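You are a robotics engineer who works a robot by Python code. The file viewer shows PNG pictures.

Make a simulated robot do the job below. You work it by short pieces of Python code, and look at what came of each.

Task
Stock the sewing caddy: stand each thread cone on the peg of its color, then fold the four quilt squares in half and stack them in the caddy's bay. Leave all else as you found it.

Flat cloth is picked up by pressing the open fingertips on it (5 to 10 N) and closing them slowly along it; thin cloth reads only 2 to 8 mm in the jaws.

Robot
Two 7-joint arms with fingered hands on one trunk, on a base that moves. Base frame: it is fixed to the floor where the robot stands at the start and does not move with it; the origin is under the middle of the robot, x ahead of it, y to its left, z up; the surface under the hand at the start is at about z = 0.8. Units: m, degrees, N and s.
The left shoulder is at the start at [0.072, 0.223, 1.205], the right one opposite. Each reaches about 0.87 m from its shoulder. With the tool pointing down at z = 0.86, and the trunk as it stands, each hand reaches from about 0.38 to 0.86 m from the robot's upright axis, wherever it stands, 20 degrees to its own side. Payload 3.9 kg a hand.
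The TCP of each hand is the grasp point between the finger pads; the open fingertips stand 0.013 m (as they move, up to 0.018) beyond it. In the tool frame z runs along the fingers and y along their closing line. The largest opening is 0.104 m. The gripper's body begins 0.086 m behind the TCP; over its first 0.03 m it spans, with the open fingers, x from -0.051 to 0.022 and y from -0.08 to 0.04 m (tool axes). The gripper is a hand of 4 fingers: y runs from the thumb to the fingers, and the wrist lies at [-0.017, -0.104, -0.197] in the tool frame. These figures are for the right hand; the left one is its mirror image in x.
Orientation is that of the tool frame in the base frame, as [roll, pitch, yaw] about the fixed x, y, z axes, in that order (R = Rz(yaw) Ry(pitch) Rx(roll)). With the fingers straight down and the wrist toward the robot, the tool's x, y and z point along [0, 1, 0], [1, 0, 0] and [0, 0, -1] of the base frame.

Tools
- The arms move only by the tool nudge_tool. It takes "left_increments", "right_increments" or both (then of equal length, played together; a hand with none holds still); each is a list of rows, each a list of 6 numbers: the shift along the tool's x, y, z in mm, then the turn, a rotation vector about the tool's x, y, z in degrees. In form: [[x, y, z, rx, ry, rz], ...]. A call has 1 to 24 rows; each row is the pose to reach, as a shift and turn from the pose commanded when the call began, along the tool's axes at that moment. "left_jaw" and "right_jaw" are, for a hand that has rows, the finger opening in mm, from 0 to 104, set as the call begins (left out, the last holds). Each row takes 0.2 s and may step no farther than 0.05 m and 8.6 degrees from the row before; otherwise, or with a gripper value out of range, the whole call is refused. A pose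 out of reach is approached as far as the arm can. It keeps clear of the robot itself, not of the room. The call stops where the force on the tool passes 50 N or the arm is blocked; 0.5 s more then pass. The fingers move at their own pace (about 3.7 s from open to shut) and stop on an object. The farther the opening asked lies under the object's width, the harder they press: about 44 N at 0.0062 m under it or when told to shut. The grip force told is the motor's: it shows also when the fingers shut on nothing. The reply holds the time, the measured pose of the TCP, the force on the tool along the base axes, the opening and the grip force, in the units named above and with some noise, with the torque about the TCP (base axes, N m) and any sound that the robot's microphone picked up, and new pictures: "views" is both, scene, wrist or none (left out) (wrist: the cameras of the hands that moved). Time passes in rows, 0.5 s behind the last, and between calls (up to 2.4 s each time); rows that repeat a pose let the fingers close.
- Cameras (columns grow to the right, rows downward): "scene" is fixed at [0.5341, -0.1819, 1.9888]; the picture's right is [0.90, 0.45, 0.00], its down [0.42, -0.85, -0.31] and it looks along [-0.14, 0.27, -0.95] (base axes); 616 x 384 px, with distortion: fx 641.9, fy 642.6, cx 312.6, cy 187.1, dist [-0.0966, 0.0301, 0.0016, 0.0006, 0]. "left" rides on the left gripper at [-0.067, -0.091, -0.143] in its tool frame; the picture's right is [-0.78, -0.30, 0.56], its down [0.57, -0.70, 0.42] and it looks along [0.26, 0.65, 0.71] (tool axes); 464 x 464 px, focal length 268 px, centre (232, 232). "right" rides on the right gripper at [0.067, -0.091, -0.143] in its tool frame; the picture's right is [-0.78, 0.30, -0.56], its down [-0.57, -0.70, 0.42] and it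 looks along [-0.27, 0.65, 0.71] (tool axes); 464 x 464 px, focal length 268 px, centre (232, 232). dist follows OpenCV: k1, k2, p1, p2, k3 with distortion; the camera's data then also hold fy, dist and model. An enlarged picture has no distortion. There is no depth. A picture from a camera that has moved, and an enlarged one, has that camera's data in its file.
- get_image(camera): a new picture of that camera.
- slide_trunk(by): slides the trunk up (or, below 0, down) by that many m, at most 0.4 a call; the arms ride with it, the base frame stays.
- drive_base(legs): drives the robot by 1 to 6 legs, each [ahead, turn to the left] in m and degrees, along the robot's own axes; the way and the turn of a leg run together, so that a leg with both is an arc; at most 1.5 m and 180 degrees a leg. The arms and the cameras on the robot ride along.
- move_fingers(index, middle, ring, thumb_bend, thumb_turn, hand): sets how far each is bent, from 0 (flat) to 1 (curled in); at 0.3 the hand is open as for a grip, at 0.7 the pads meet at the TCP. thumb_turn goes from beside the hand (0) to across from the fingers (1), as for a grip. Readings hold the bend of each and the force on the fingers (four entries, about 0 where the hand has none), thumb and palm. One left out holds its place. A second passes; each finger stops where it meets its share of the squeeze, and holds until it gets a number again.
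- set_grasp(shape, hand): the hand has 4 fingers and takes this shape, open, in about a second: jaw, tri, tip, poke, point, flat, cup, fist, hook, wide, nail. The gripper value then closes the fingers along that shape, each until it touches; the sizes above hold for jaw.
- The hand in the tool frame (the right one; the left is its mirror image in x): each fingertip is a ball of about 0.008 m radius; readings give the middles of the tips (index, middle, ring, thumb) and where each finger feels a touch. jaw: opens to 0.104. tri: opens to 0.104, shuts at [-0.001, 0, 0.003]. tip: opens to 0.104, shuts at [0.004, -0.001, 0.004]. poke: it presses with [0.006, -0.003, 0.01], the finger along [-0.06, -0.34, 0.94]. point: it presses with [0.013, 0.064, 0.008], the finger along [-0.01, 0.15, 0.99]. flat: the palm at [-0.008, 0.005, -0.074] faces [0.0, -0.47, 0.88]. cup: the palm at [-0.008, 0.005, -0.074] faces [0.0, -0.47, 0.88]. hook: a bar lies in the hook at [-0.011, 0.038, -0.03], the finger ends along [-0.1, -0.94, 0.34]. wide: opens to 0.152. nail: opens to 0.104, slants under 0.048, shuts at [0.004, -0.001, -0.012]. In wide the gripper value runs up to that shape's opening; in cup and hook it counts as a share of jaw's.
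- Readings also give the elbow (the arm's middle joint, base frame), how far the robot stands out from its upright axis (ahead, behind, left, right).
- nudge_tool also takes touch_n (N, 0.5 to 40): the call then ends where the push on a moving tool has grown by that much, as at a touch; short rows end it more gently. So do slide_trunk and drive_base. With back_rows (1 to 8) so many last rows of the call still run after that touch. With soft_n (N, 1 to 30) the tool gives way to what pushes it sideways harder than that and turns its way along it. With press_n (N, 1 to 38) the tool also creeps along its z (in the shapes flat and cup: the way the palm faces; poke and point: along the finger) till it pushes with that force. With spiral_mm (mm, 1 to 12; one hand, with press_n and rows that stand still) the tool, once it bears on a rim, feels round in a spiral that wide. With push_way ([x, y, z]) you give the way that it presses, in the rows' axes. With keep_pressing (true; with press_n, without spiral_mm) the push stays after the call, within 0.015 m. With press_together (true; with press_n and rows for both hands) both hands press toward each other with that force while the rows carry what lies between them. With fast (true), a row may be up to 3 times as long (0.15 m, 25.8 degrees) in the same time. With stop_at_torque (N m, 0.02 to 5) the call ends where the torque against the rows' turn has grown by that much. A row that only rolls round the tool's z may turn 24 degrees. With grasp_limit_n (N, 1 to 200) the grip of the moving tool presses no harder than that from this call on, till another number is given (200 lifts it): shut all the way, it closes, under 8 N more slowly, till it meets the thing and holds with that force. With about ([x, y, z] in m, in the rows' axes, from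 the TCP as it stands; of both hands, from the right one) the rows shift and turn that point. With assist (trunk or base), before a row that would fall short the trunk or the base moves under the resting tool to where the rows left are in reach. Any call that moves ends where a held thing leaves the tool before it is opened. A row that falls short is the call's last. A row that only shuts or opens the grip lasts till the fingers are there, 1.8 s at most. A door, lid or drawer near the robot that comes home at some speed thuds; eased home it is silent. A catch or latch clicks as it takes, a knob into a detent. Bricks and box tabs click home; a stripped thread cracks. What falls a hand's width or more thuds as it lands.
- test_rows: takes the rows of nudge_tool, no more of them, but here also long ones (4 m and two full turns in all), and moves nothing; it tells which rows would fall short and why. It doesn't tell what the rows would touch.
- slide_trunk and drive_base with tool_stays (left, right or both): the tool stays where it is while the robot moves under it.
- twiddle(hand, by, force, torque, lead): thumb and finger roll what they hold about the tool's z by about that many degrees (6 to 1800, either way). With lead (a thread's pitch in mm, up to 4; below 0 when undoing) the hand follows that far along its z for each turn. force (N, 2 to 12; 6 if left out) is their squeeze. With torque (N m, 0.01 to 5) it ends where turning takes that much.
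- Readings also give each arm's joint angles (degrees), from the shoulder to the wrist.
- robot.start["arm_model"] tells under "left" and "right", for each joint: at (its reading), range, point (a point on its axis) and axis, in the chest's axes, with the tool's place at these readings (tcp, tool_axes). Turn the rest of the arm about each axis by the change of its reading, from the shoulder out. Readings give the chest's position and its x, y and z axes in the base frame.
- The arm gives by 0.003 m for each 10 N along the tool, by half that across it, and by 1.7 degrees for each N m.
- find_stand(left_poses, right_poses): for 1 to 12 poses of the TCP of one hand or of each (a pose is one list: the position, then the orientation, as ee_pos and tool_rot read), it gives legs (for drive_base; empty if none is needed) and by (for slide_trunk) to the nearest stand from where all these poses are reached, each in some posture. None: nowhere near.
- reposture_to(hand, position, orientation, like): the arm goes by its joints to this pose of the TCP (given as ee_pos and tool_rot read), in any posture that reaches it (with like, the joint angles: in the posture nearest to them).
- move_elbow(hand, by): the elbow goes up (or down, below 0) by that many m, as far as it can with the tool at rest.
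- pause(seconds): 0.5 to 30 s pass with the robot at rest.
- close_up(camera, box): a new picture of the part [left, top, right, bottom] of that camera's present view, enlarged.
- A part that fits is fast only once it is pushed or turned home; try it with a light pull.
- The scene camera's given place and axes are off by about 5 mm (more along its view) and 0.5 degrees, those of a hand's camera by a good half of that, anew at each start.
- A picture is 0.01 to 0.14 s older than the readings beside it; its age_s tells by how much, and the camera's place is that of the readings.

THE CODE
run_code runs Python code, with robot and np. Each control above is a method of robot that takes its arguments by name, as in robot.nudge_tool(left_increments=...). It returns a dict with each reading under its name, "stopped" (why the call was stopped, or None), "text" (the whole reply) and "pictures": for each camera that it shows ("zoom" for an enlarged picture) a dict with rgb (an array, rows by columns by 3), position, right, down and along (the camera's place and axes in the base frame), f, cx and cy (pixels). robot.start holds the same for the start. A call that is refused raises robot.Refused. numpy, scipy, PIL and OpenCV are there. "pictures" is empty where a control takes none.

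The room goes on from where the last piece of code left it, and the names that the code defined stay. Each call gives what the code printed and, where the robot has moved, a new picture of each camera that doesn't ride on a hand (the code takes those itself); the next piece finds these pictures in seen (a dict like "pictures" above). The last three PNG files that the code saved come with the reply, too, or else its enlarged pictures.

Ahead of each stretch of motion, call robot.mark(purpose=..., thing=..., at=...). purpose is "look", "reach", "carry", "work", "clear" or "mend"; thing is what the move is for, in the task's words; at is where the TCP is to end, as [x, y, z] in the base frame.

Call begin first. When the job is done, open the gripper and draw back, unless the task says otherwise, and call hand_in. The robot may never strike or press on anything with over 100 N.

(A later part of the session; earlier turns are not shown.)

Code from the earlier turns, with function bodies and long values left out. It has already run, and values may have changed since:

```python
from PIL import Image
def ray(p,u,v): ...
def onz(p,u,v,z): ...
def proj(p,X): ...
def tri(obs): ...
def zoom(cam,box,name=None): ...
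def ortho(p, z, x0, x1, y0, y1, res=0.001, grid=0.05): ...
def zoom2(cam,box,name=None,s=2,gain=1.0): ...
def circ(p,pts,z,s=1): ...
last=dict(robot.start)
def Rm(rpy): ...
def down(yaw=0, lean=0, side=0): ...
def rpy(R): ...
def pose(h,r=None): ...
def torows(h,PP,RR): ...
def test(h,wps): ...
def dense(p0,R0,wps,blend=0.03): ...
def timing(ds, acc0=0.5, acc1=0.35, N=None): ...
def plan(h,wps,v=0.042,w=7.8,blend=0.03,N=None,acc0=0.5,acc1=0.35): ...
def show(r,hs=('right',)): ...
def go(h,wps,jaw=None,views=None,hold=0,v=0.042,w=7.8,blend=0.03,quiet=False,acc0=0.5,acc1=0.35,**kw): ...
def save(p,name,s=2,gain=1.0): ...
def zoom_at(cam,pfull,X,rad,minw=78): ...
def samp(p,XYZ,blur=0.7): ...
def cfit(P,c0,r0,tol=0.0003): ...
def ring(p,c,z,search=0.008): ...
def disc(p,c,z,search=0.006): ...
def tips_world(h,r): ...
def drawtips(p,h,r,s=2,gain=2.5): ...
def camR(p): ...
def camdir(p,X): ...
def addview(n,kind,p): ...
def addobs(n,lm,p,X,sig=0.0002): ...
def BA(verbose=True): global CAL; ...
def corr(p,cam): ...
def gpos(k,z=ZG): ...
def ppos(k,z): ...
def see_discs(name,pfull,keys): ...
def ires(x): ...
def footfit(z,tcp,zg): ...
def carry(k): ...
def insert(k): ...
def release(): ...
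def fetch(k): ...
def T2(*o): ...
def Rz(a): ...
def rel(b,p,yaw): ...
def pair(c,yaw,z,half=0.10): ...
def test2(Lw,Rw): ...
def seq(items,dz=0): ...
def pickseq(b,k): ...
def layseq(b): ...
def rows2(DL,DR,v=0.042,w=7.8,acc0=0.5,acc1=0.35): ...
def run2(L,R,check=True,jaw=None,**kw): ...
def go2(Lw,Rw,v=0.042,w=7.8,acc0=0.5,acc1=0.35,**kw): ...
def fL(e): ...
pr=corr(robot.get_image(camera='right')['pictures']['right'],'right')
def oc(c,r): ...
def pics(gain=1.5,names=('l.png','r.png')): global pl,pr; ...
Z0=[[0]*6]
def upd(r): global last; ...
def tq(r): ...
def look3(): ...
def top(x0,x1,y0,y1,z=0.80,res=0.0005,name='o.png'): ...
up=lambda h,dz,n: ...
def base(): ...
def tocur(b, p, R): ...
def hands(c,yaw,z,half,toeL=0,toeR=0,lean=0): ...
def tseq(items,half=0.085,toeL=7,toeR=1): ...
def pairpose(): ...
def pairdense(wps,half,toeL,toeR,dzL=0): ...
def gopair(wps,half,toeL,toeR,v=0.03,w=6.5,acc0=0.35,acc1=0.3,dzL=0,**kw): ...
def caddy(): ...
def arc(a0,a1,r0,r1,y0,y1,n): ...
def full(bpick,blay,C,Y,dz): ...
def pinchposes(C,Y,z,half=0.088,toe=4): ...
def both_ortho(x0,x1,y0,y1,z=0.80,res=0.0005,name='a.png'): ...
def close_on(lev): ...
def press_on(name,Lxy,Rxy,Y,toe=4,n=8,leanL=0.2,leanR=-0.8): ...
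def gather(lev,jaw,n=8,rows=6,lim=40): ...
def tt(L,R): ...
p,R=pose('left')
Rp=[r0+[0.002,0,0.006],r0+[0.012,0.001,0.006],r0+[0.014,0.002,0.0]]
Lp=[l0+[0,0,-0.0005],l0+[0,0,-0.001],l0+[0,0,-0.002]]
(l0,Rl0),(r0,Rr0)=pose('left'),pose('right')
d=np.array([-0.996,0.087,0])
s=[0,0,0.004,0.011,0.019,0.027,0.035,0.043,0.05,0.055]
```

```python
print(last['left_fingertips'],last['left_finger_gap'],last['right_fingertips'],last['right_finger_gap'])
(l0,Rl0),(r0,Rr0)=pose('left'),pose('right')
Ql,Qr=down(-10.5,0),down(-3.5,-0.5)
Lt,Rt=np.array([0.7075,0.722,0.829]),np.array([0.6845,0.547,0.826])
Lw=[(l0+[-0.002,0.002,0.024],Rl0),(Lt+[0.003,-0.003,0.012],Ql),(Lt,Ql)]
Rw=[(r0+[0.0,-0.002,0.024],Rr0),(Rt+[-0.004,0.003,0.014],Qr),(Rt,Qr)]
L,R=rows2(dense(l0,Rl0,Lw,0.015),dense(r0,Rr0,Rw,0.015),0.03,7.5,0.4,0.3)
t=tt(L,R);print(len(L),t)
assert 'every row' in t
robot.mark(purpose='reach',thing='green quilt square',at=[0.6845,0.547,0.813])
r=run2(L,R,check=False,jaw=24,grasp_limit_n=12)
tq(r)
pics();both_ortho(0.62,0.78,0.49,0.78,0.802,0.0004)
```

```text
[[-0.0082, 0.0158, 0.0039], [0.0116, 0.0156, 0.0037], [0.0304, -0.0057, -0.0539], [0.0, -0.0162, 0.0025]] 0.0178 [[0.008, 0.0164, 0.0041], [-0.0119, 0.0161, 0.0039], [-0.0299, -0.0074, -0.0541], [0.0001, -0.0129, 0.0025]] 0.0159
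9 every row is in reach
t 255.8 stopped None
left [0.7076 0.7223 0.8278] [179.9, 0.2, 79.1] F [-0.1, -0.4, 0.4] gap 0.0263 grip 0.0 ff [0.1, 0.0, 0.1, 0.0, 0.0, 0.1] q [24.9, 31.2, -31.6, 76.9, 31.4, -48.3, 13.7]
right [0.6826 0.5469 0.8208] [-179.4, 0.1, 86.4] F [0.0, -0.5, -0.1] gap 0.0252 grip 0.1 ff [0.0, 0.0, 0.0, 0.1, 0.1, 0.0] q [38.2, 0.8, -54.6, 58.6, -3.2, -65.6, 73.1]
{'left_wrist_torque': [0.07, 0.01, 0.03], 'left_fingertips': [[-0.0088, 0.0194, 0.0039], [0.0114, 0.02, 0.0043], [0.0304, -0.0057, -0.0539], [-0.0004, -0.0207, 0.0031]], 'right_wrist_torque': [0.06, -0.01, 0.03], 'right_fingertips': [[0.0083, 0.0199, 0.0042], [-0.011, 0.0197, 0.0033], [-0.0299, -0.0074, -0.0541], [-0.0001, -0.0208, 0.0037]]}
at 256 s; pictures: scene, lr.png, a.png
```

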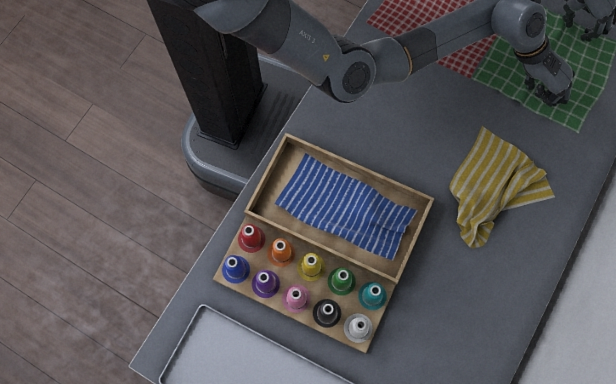

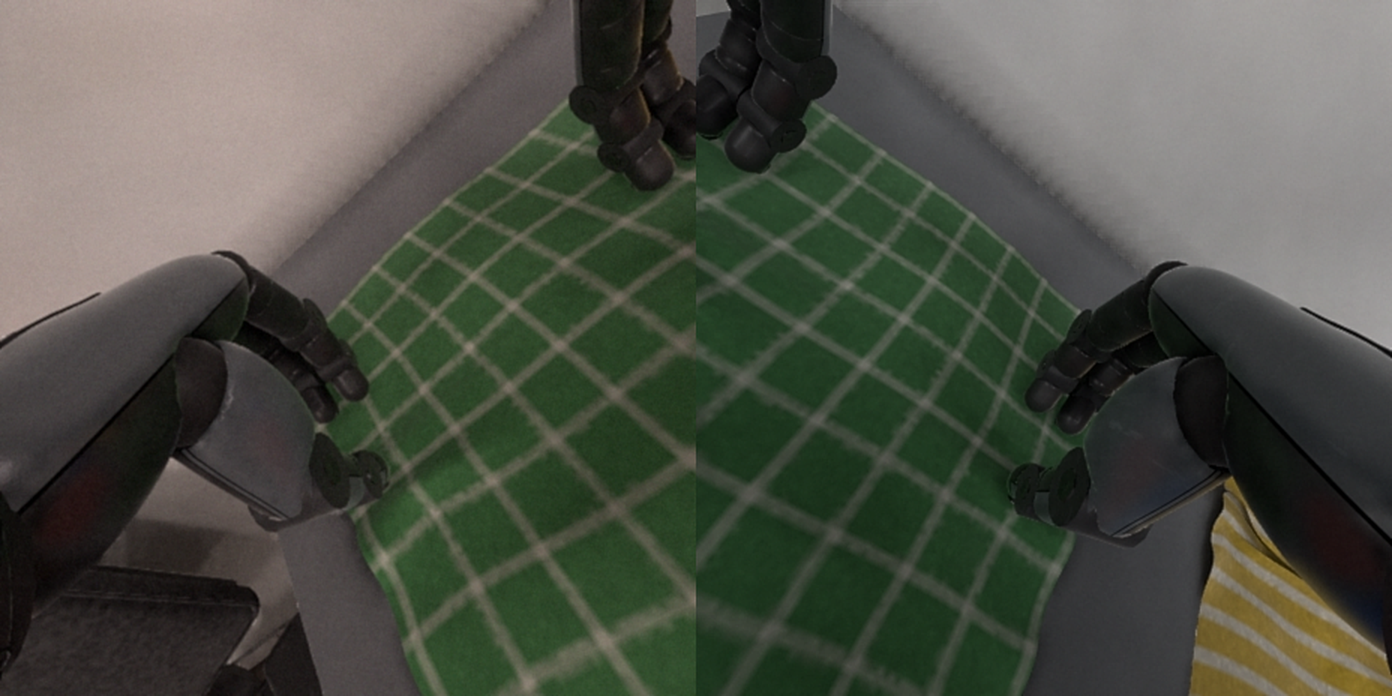

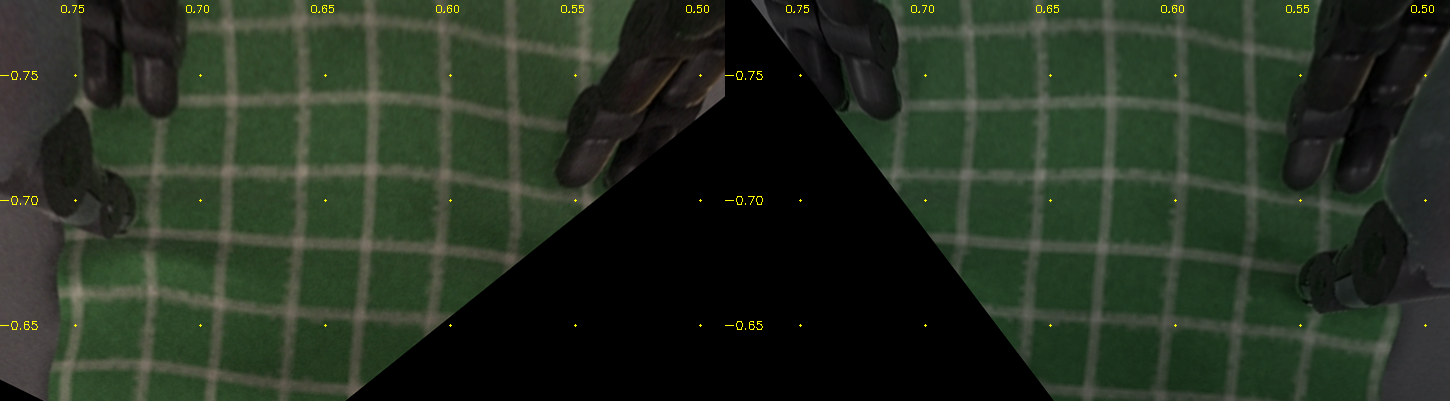

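```python
zc=top(0.5,0.9,0.45,0.82,0.80,0.0005)
both_ortho(0.54,0.86,0.47,0.80,0.802,0.0005)
```

```text
at 256 s; pictures: o.png, a.png
```

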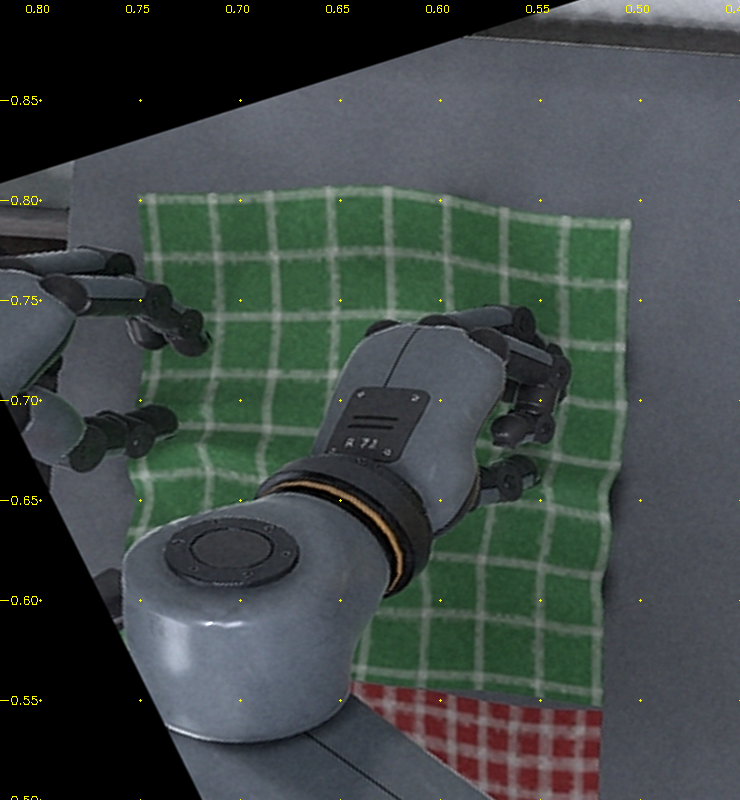

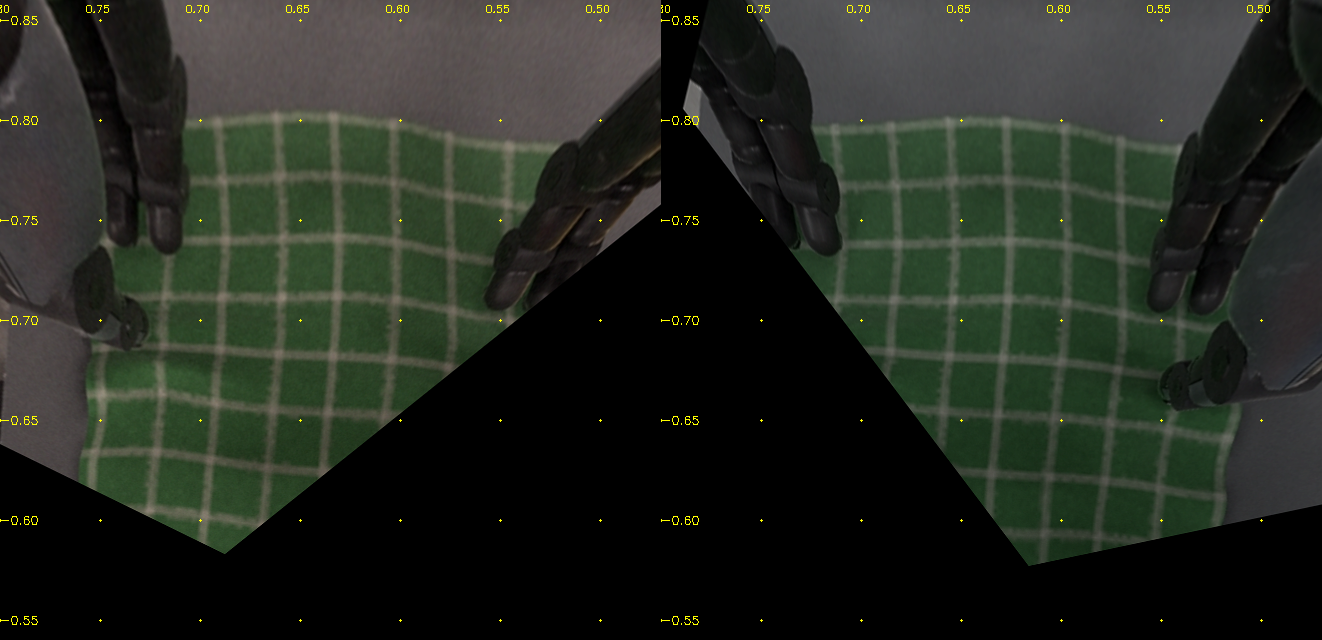

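```python
def cop(r,T0):
    lev={}
    for h in T0:
        t=np.array(r[h+'_wrist_torque'])-T0[h][0];F=np.array(r[h+'_contact_force'])-T0[h][1];R=pose(h)[1]
        t=t-np.cross([0,0,-0.012],F);rr=np.array([-t[1],t[0],0])/F[2];lev[h]=R.inv().apply(rr)[:2]
    return lev
def zero(r): return {h:(np.array(r[h+'_wrist_torque']),np.array(r[h+'_contact_force'])) for h in ('left','right')}
T0=zero(last)
Ql,Qr=down(-8.5,0.2),down(-3,0.2)
Lt,Rt=np.array([0.686,0.721,0.8145]),np.array([0.670,0.545,0.8145])
robot.mark(purpose='reach',thing='green quilt square',at=[0.670,0.545,0.813])
r=go2([(Lt+[0,0,0.013],Ql,0.005),(Lt,Ql)],[(Rt+[0,0,0.007],Qr,0.005),(Rt,Qr)],v=0.009,acc0=0.6,acc1=0.3,left_jaw=34.0)
robot.mark(purpose='work',thing='green quilt square',at=[0.670,0.545,0.812])
r=run2(Z0*4,Z0*4,check=False,press_n=7);tq(r);print(cop(r,T0))
pics();both_ortho(0.63,0.74,0.50,0.77,0.802,0.0004);look3()
```

```text
t 257.5 stopped None
left [0.6866 0.7212 0.8143] [179.5, -0.1, 81.5] F [-0.4, -0.4, 0.2] gap 0.0348 grip 0.1 ff [0.1, 0.1, 0.0, 0.0, 0.1, 0.0] q [20.2, 30.8, -31.0, 80.5, 25.8, -47.7, 18.2]
right [0.6697 0.5446 0.8146] [179.9, 0.3, 86.9] F [0.1, -0.3, 0.1] gap 0.0252 grip 0.0 ff [0.0, 0.0, 0.0, 0.1, 0.1, 0.0] q [35.6, 1.8, -55.6, 61.6, -5.4, -66.1, 73.9]
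t 258.8 stopped None
left [0.6862 0.7204 0.8122] [179.5, -0.2, 81.4] F [0.2, 0.2, 6.8] gap 0.0337 grip 0.0 ff [0.0, 0.1, 0.1, 0.0, 4.0, 0.0] q [20.4, 30.4, -31.2, 79.5, 25.7, -47.2, 18.0]
right [0.6695 0.5453 0.8112] [179.9, 0.2, 87.0] F [-0.1, -1.7, 8.4] gap 0.0222 grip 0.0 ff [0.1, 0.1, 0.0, 0.1, 3.5, 0.0] q [35.9, 1.3, -55.7, 60.1, -5.4, -65.1, 74.1]
{'left_wrist_torque': [0.08, 0.17, 0.01], 'left_fingertips': [[-0.0085, 0.0237, 0.0042], [0.0106, 0.0252, 0.0037], [0.0304, -0.0057, -0.0539], [0.0003, -0.0247, 0.0027]], 'left_touch': [None, None, None, [-0.0029, -0.0292, 0.0131]], 'right_wrist_torque': [0.06, 0.18, 0.06], 'right_fingertips': [[0.0083, 0.0199, 0.0042], [-0.011, 0.0197, 0.0033], [-0.0299, -0.0074, -0.0541], [-0.0006, -0.0199, 0.0029]], 'right_touch': [None, None, None, [0.0031, -0.0233, 0.0133]]}
{'left': array([-0.0034, -0.0253]), 'right': array([ 0.0005, -0.0223])}
at 259 s; pictures: scene, lr.png, a.png
```

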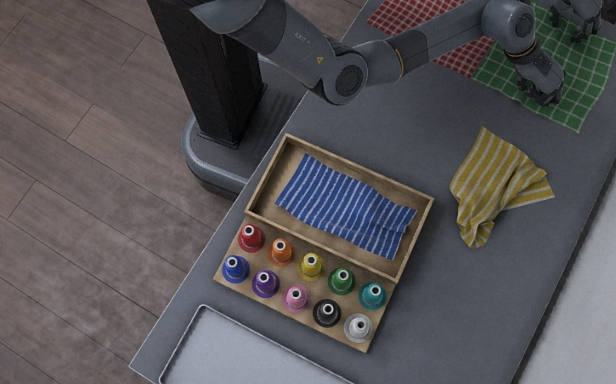

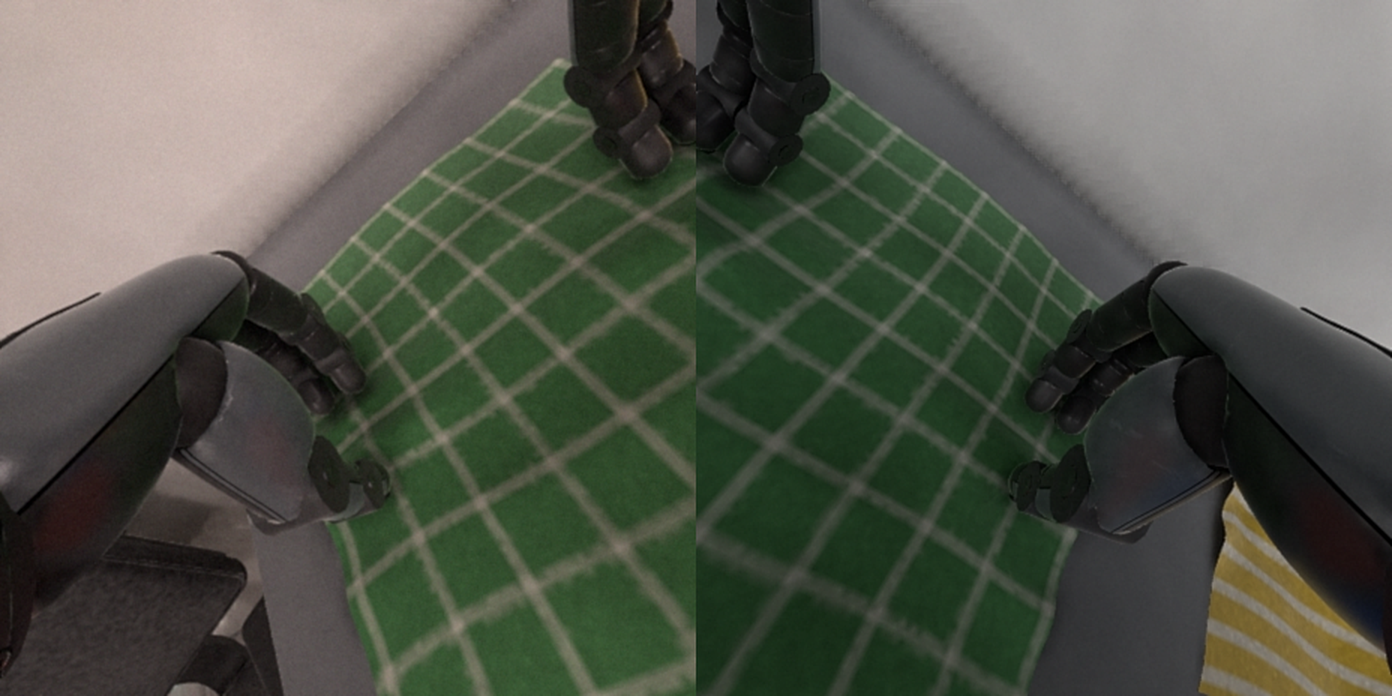

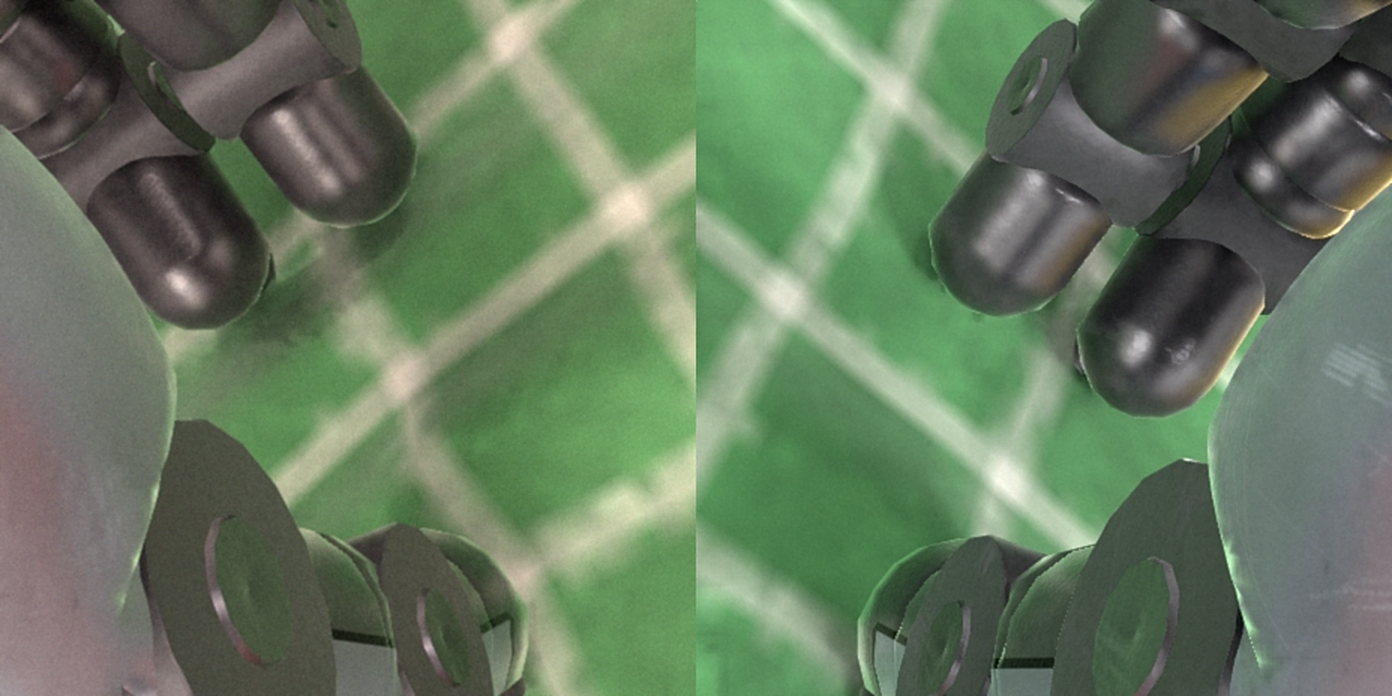

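```python
r=run2([[0,0,0,0.6,0,0]]+[[0,0,0,1.2,0,0]]*2,[[0,0,0,0.7,0,0]]+[[0,0,0,1.4,0,0]]*2,check=False,press_n=7);tq(r);print(cop(r,T0))
look3()
```

```text
t 259.9 stopped None
left [0.6872 0.7205 0.8119] [-179.6, -0.2, 81.7] F [0.6, 0.5, 8.0] gap 0.034 grip 0.0 ff [0.4, 0.0, 0.0, 0.0, 0.1, 0.0] q [21.2, 30.3, -31.3, 79.0, 26.2, -48.2, 18.1]
right [0.6704 0.5451 0.811 ] [-179.2, 0.0, 87.2] F [1.1, -2.2, 7.3] gap 0.0248 grip 0.1 ff [0.2, 0.0, 0.1, 0.0, 0.0, 0.0] q [36.1, 1.2, -55.2, 59.8, -4.2, -65.1, 73.2]
{'left_wrist_torque': [-0.02, -0.14, 0.03], 'left_fingertips': [[-0.0088, 0.0243, 0.0042], [0.0106, 0.0252, 0.0037], [0.0304, -0.0057, -0.0539], [0.0002, -0.0257, 0.0036]], 'left_touch': [[-0.0121, 0.0252, 0.013], None, None, None], 'right_wrist_torque': [0.06, -0.16, -0.02], 'right_fingertips': [[0.0091, 0.0192, 0.0048], [-0.0109, 0.0194, 0.0038], [-0.0299, -0.0074, -0.0541], [0.0006, -0.0217, 0.0027]]}
{'left': array([-0.0104,  0.0204]), 'right': array([0.0037, 0.0183])}
at 260 s; pictures: scene, a.png
```

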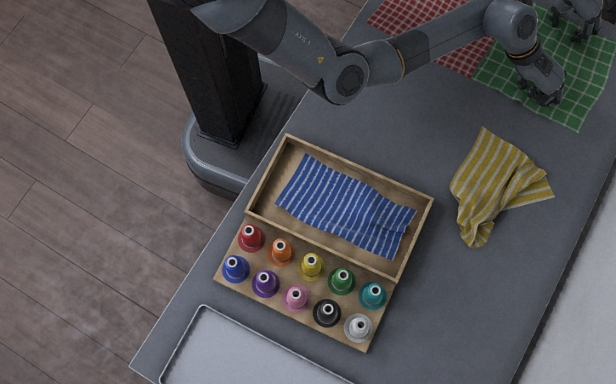

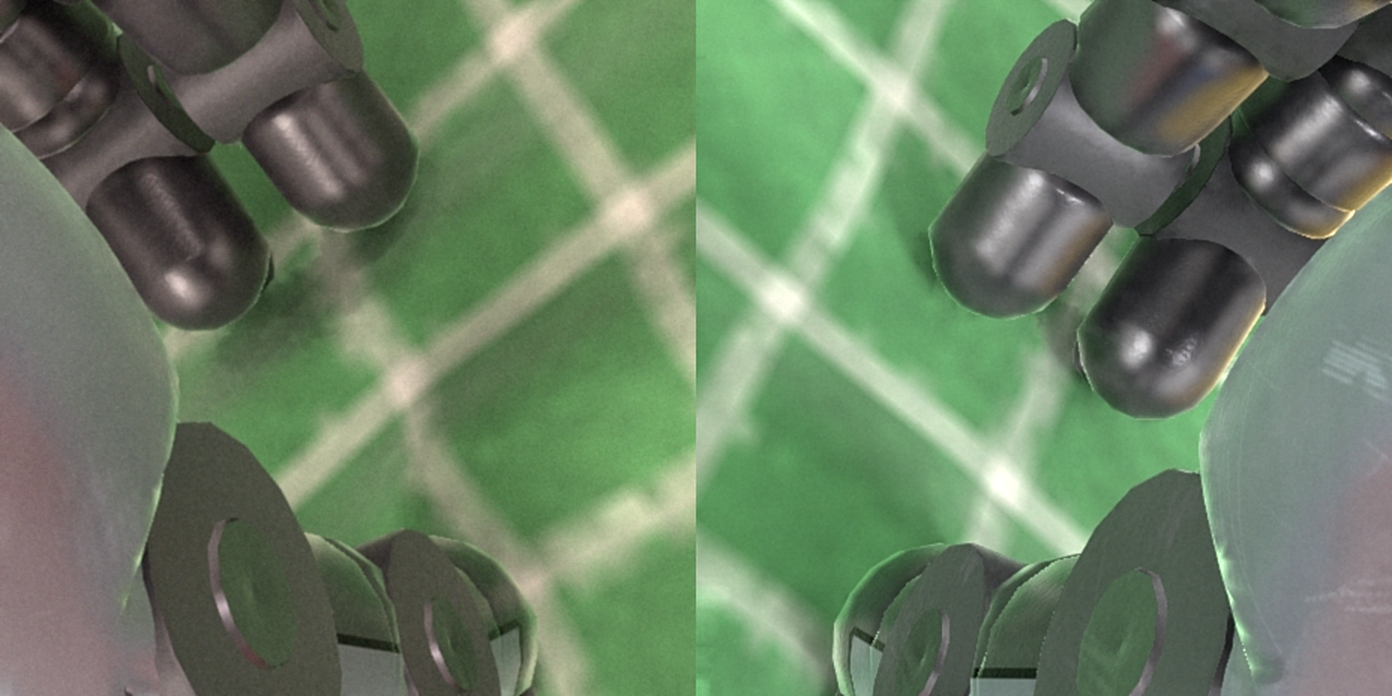

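```python
r=run2([[0,0,0,-0.3,0,0]]*7,[[0,0,0,-0.35,0,0]]*7,check=False,press_n=7,jaw=0,grasp_limit_n=12);tq(r);print(cop(r,T0))
pics();look3()
```

```text
t 261.8 stopped None
left [0.6863 0.7204 0.8129] [-179.2, -0.1, 81.8] F [-3.6, -0.5, 8.7] gap 0.0 grip 10.3 ff [0.0, 0.0, 0.1, 0.0, 2.0, 0.1] q [21.2, 30.3, -31.3, 79.3, 26.3, -48.9, 18.2]
right [0.6699 0.5457 0.8096] [-179.4, -0.2, 87.2] F [1.7, -0.4, 4.2] gap 0.0 grip 12.2 ff [0.0, 0.1, 0.1, 0.1, 0.1, 0.1] q [35.9, 1.3, -55.3, 60.0, -4.6, -64.8, 73.4]
{'left_wrist_torque': [0.07, 0.13, 0.03], 'left_fingertips': [[-0.0089, 0.0206, 0.0039], [0.0107, 0.0019, 0.0047], [0.0304, -0.0057, -0.0539], [0.0013, -0.0112, 0.0047]], 'left_touch': [None, None, None, [-0.0032, -0.0162, 0.0151]], 'right_wrist_torque': [0.12, -0.1, 0.04], 'right_fingertips': [[0.0082, 0.0137, 0.0036], [-0.0115, 0.0006, 0.0028], [-0.0299, -0.0072, -0.0573], [0.001, 0.0012, -0.0002]]}
{'left': array([-0.0012, -0.0093]), 'right': array([0.0144, 0.0155])}
at 263 s; pictures: scene, lr.png, a.png
```

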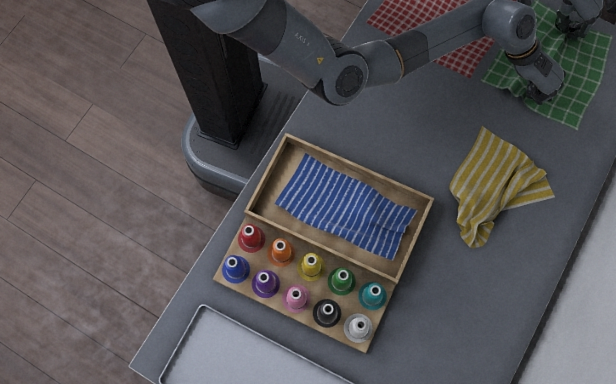

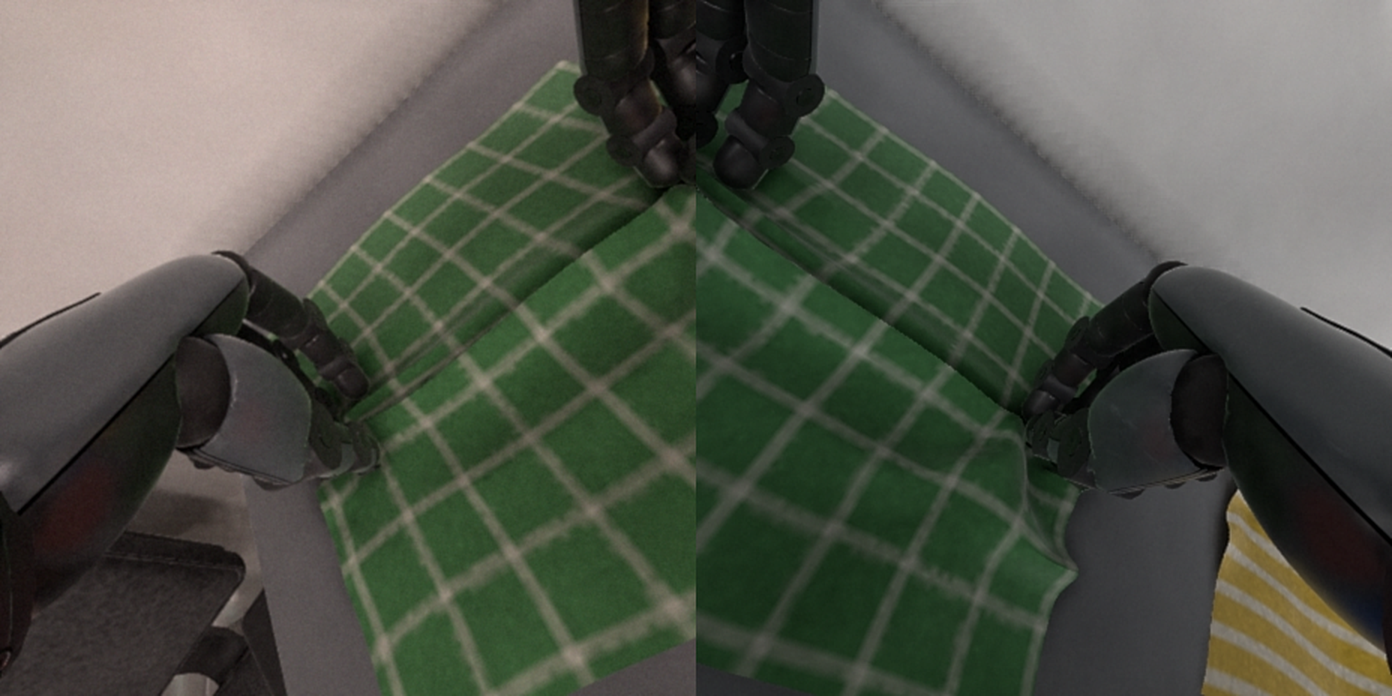

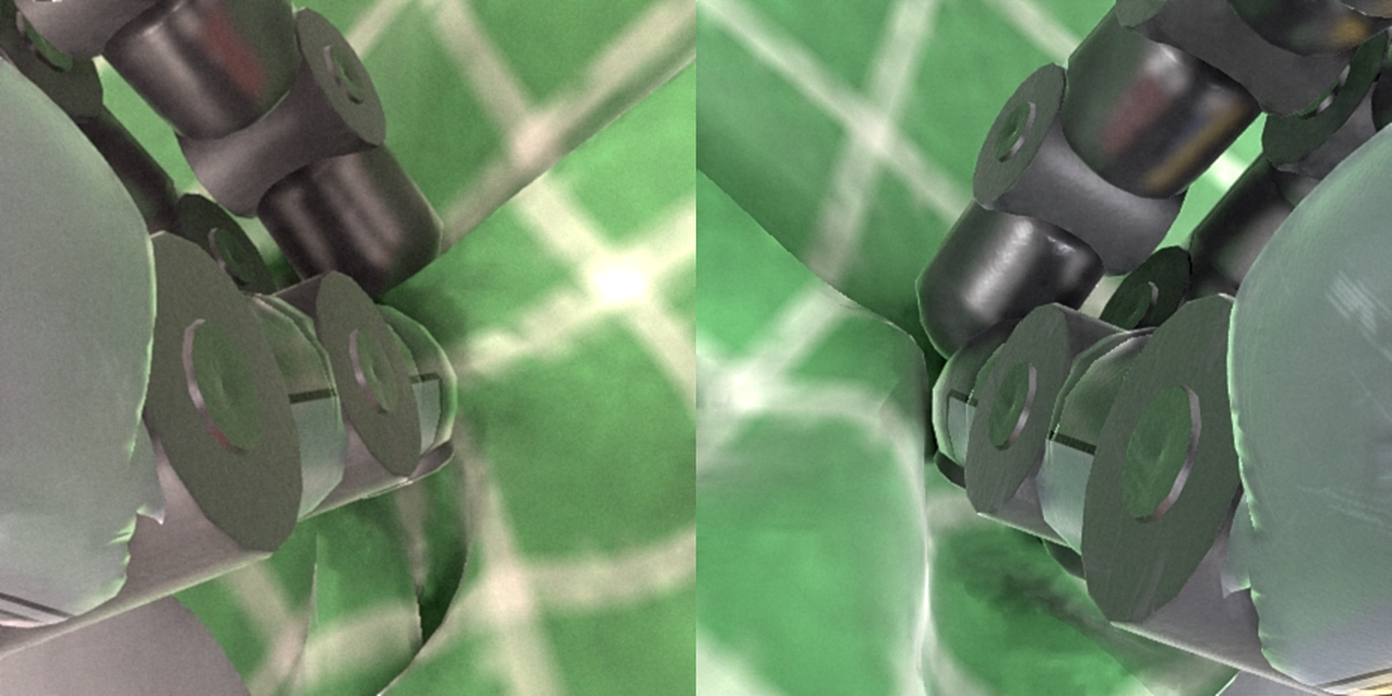

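```python
def look4(bl=[384,60,464,140],br=[0,60,80,140]):
    a=zoom('left',bl)['rgb'];b=zoom('right',br)['rgb']
    im=Image.fromarray(np.clip(np.hstack([a*2.5,b*3.0]),0,255).astype(np.uint8));im.resize((1392,696),Image.LANCZOS).save('b.png')
look4([384,80,464,160],[0,80,80,160])
zc=top(0.58,0.80,0.48,0.78,0.80,0.0003)
```

```text
at 263 s; pictures: b.png, o.png
```

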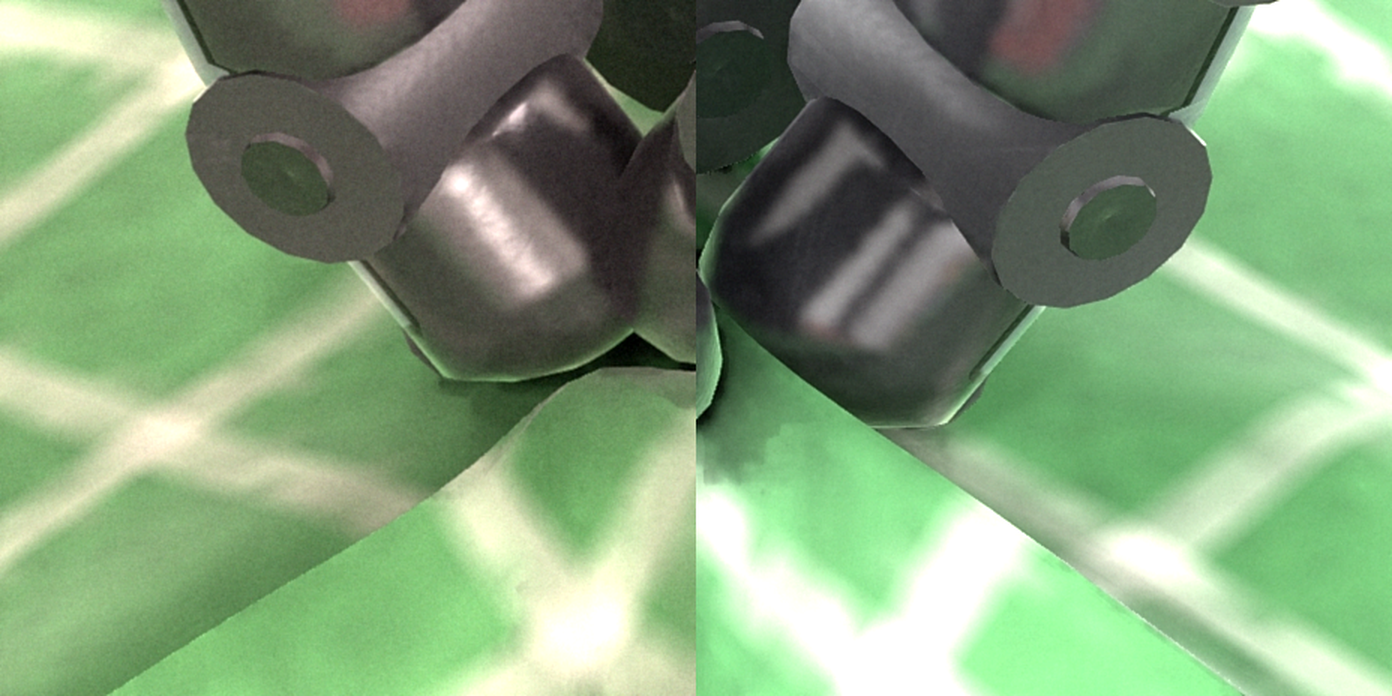

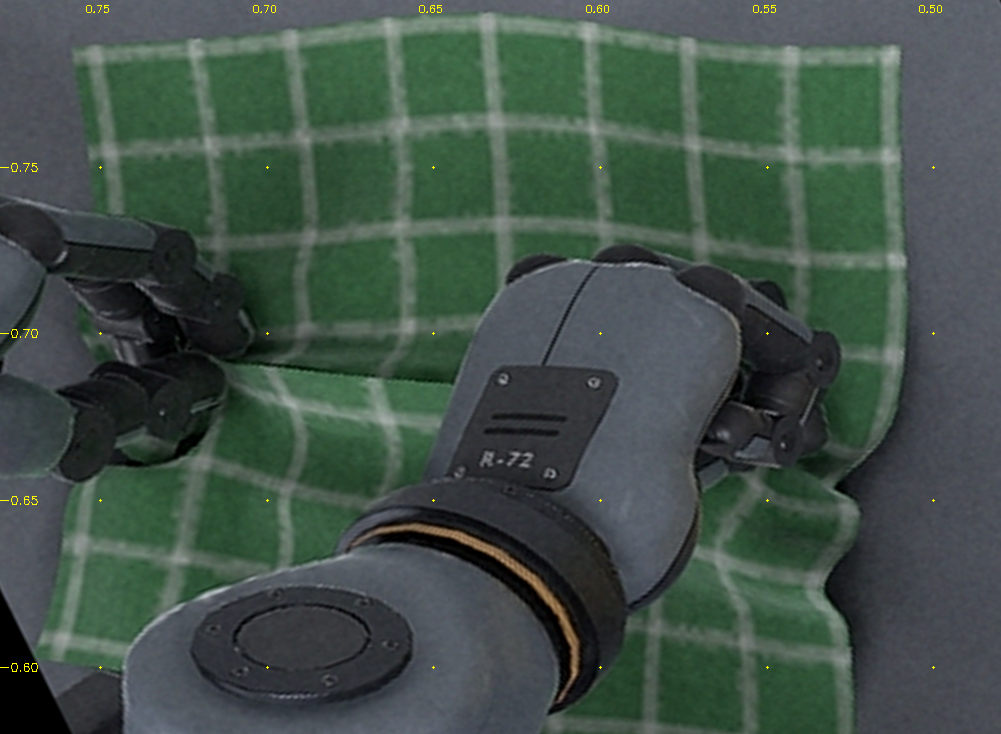

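```python
(l0,Rl0),(r0,Rr0)=pose('left'),pose('right')
Ql,Qr=down(-8.5,0.0),down(-3,-0.4)
robot.mark(purpose='mend',thing='green quilt square',at=[0.672,0.547,0.835])
Lp=[l0+[0,0,0.008],l0+[0,0,0.018],[0.688,0.720,0.838]]+[[0.689,0.720,0.839]]*2
Rp=[r0+[0,0,0.009],r0+[0,0,0.019],[0.671,0.546,0.838]]+[[0.672,0.547,0.839]]*2
r=run2(torows('left',np.array(Lp),[Rl0]+[Ql]*4),torows('right',np.array(Rp),[Rr0]+[Qr]*4),check=False,left_jaw=48.0,right_jaw=70.0,grasp_limit_n=40)
r=upd(robot.get_image(camera='scene'));tq(r)
pics();both_ortho(0.56,0.82,0.49,0.78,0.802,0.0004)
```

```text
t 263.9 stopped None
left [0.6889 0.721  0.8346] [-180.0, 0.0, 81.2] F [0.2, -0.7, 0.2] gap 0.0474 grip 0.0 ff [0.0, 0.0, 0.0, 0.1, 0.0, 0.1] q [20.9, 31.8, -30.2, 83.1, 27.1, -51.0, 18.0]
right [0.672  0.5459 0.8365] [-179.4, 0.3, 87.1] F [0.1, -0.5, -0.1] gap 0.0696 grip 0.1 ff [0.0, 0.0, 0.0, 0.0, 0.1, 0.0] q [36.2, 2.0, -53.6, 64.7, -4.1, -69.3, 71.1]
{}
at 264 s; pictures: scene, lr.png, a.png
```

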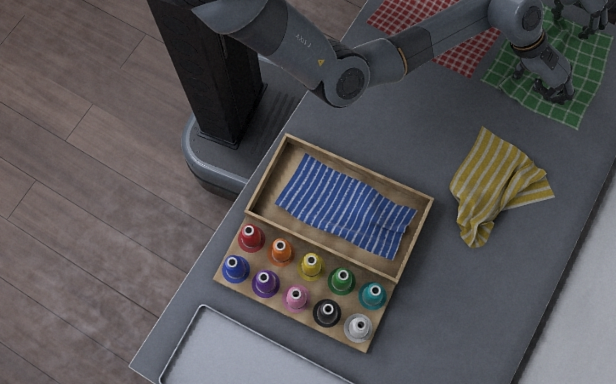

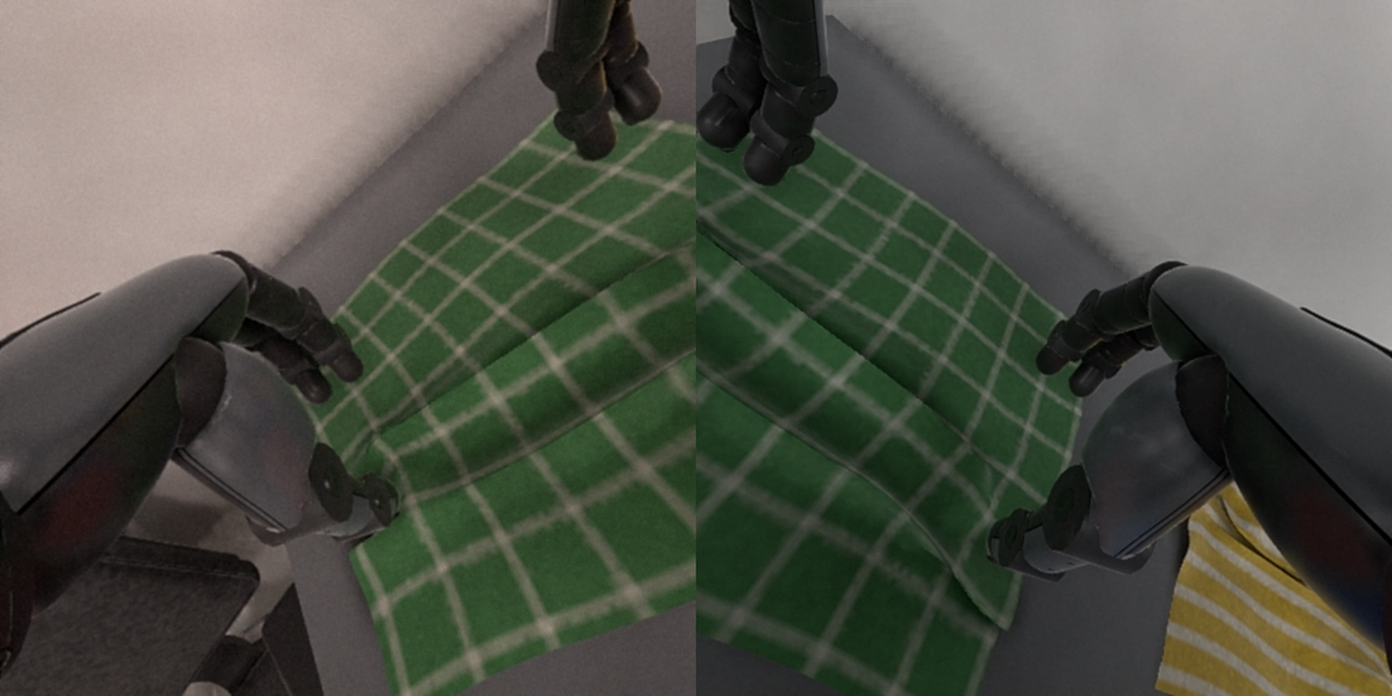

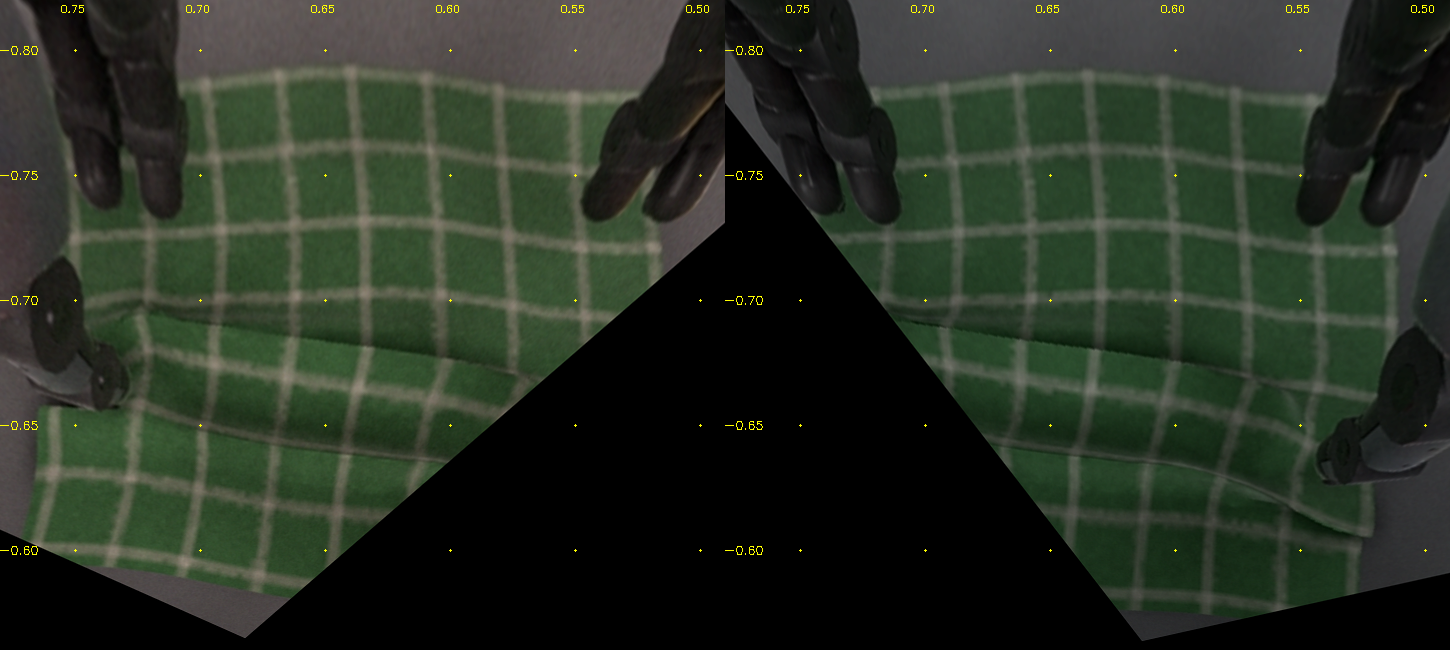

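```python
T0=zero(last)
Ql,Qr=down(-7.5,0.0),down(-2.5,-0.5)
Lt,Rt=np.array([0.6935,0.720,0.815]),np.array([0.672,0.547,0.815])
robot.mark(purpose='reach',thing='green quilt square',at=[0.672,0.547,0.813])
r=go2([(Lt,Ql)],[(Rt,Qr)],v=0.008,acc0=0.6,acc1=0.3,left_jaw=42.0,right_jaw=73.0)
robot.mark(purpose='work',thing='green quilt square',at=[0.672,0.547,0.812])
r=run2(Z0*4,Z0*4,check=False,press_n=8);tq(r);lev=cop(r,T0);print(lev)
pics();look3()
```

```text
t 265.3 stopped None
left [0.6938 0.72   0.8143] [179.8, -0.1, 82.6] F [-0.2, -0.5, 0.2] gap 0.0414 grip 0.2 ff [0.0, 0.1, 0.0, 0.1, 0.0, 0.1] q [21.5, 29.6, -31.0, 78.6, 24.8, -48.0, 19.1]
right [0.6723 0.5472 0.8143] [-179.4, 0.4, 87.1] F [0.2, -0.2, -0.1] gap 0.0733 grip 0.1 ff [0.1, 0.0, 0.0, 0.1, 0.0, 0.0] q [36.3, 0.7, -54.7, 59.9, -4.8, -65.7, 72.8]
t 266.6 stopped None
left [0.6943 0.7192 0.8121] [179.7, -0.2, 82.6] F [0.0, -0.1, 8.1] gap 0.0418 grip 0.0 ff [0.0, 0.0, 0.0, 0.0, 6.8, 0.1] q [21.9, 29.2, -31.2, 77.3, 24.9, -47.4, 18.9]
right [0.6719 0.5468 0.8104] [179.9, 0.0, 87.1] F [-0.5, -1.9, 7.0] gap 0.0729 grip 0.0 ff [0.1, 0.0, 0.0, 0.1, 0.1, 0.0] q [36.1, 0.5, -55.0, 58.7, -5.7, -64.3, 73.7]
{'left_wrist_torque': [0.1, 0.27, 0.03], 'left_fingertips': [[-0.0087, 0.0286, 0.0048], [0.011, 0.0292, 0.0051], [0.0304, -0.0057, -0.0539], [0.0003, -0.0298, 0.0024]], 'left_touch': [None, None, None, [-0.0041, -0.034, 0.0129]], 'right_wrist_torque': [-0.08, -0.31, -0.05], 'right_fingertips': [[0.0109, 0.0439, 0.0046], [-0.011, 0.0441, 0.0025], [-0.0299, -0.0071, -0.0536], [-0.0006, -0.0449, 0.0038]]}
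{'left': array([-0.0046, -0.0285]), 'right': array([-0.015 ,  0.0469])}
at 267 s; pictures: scene, lr.png, a.png
```

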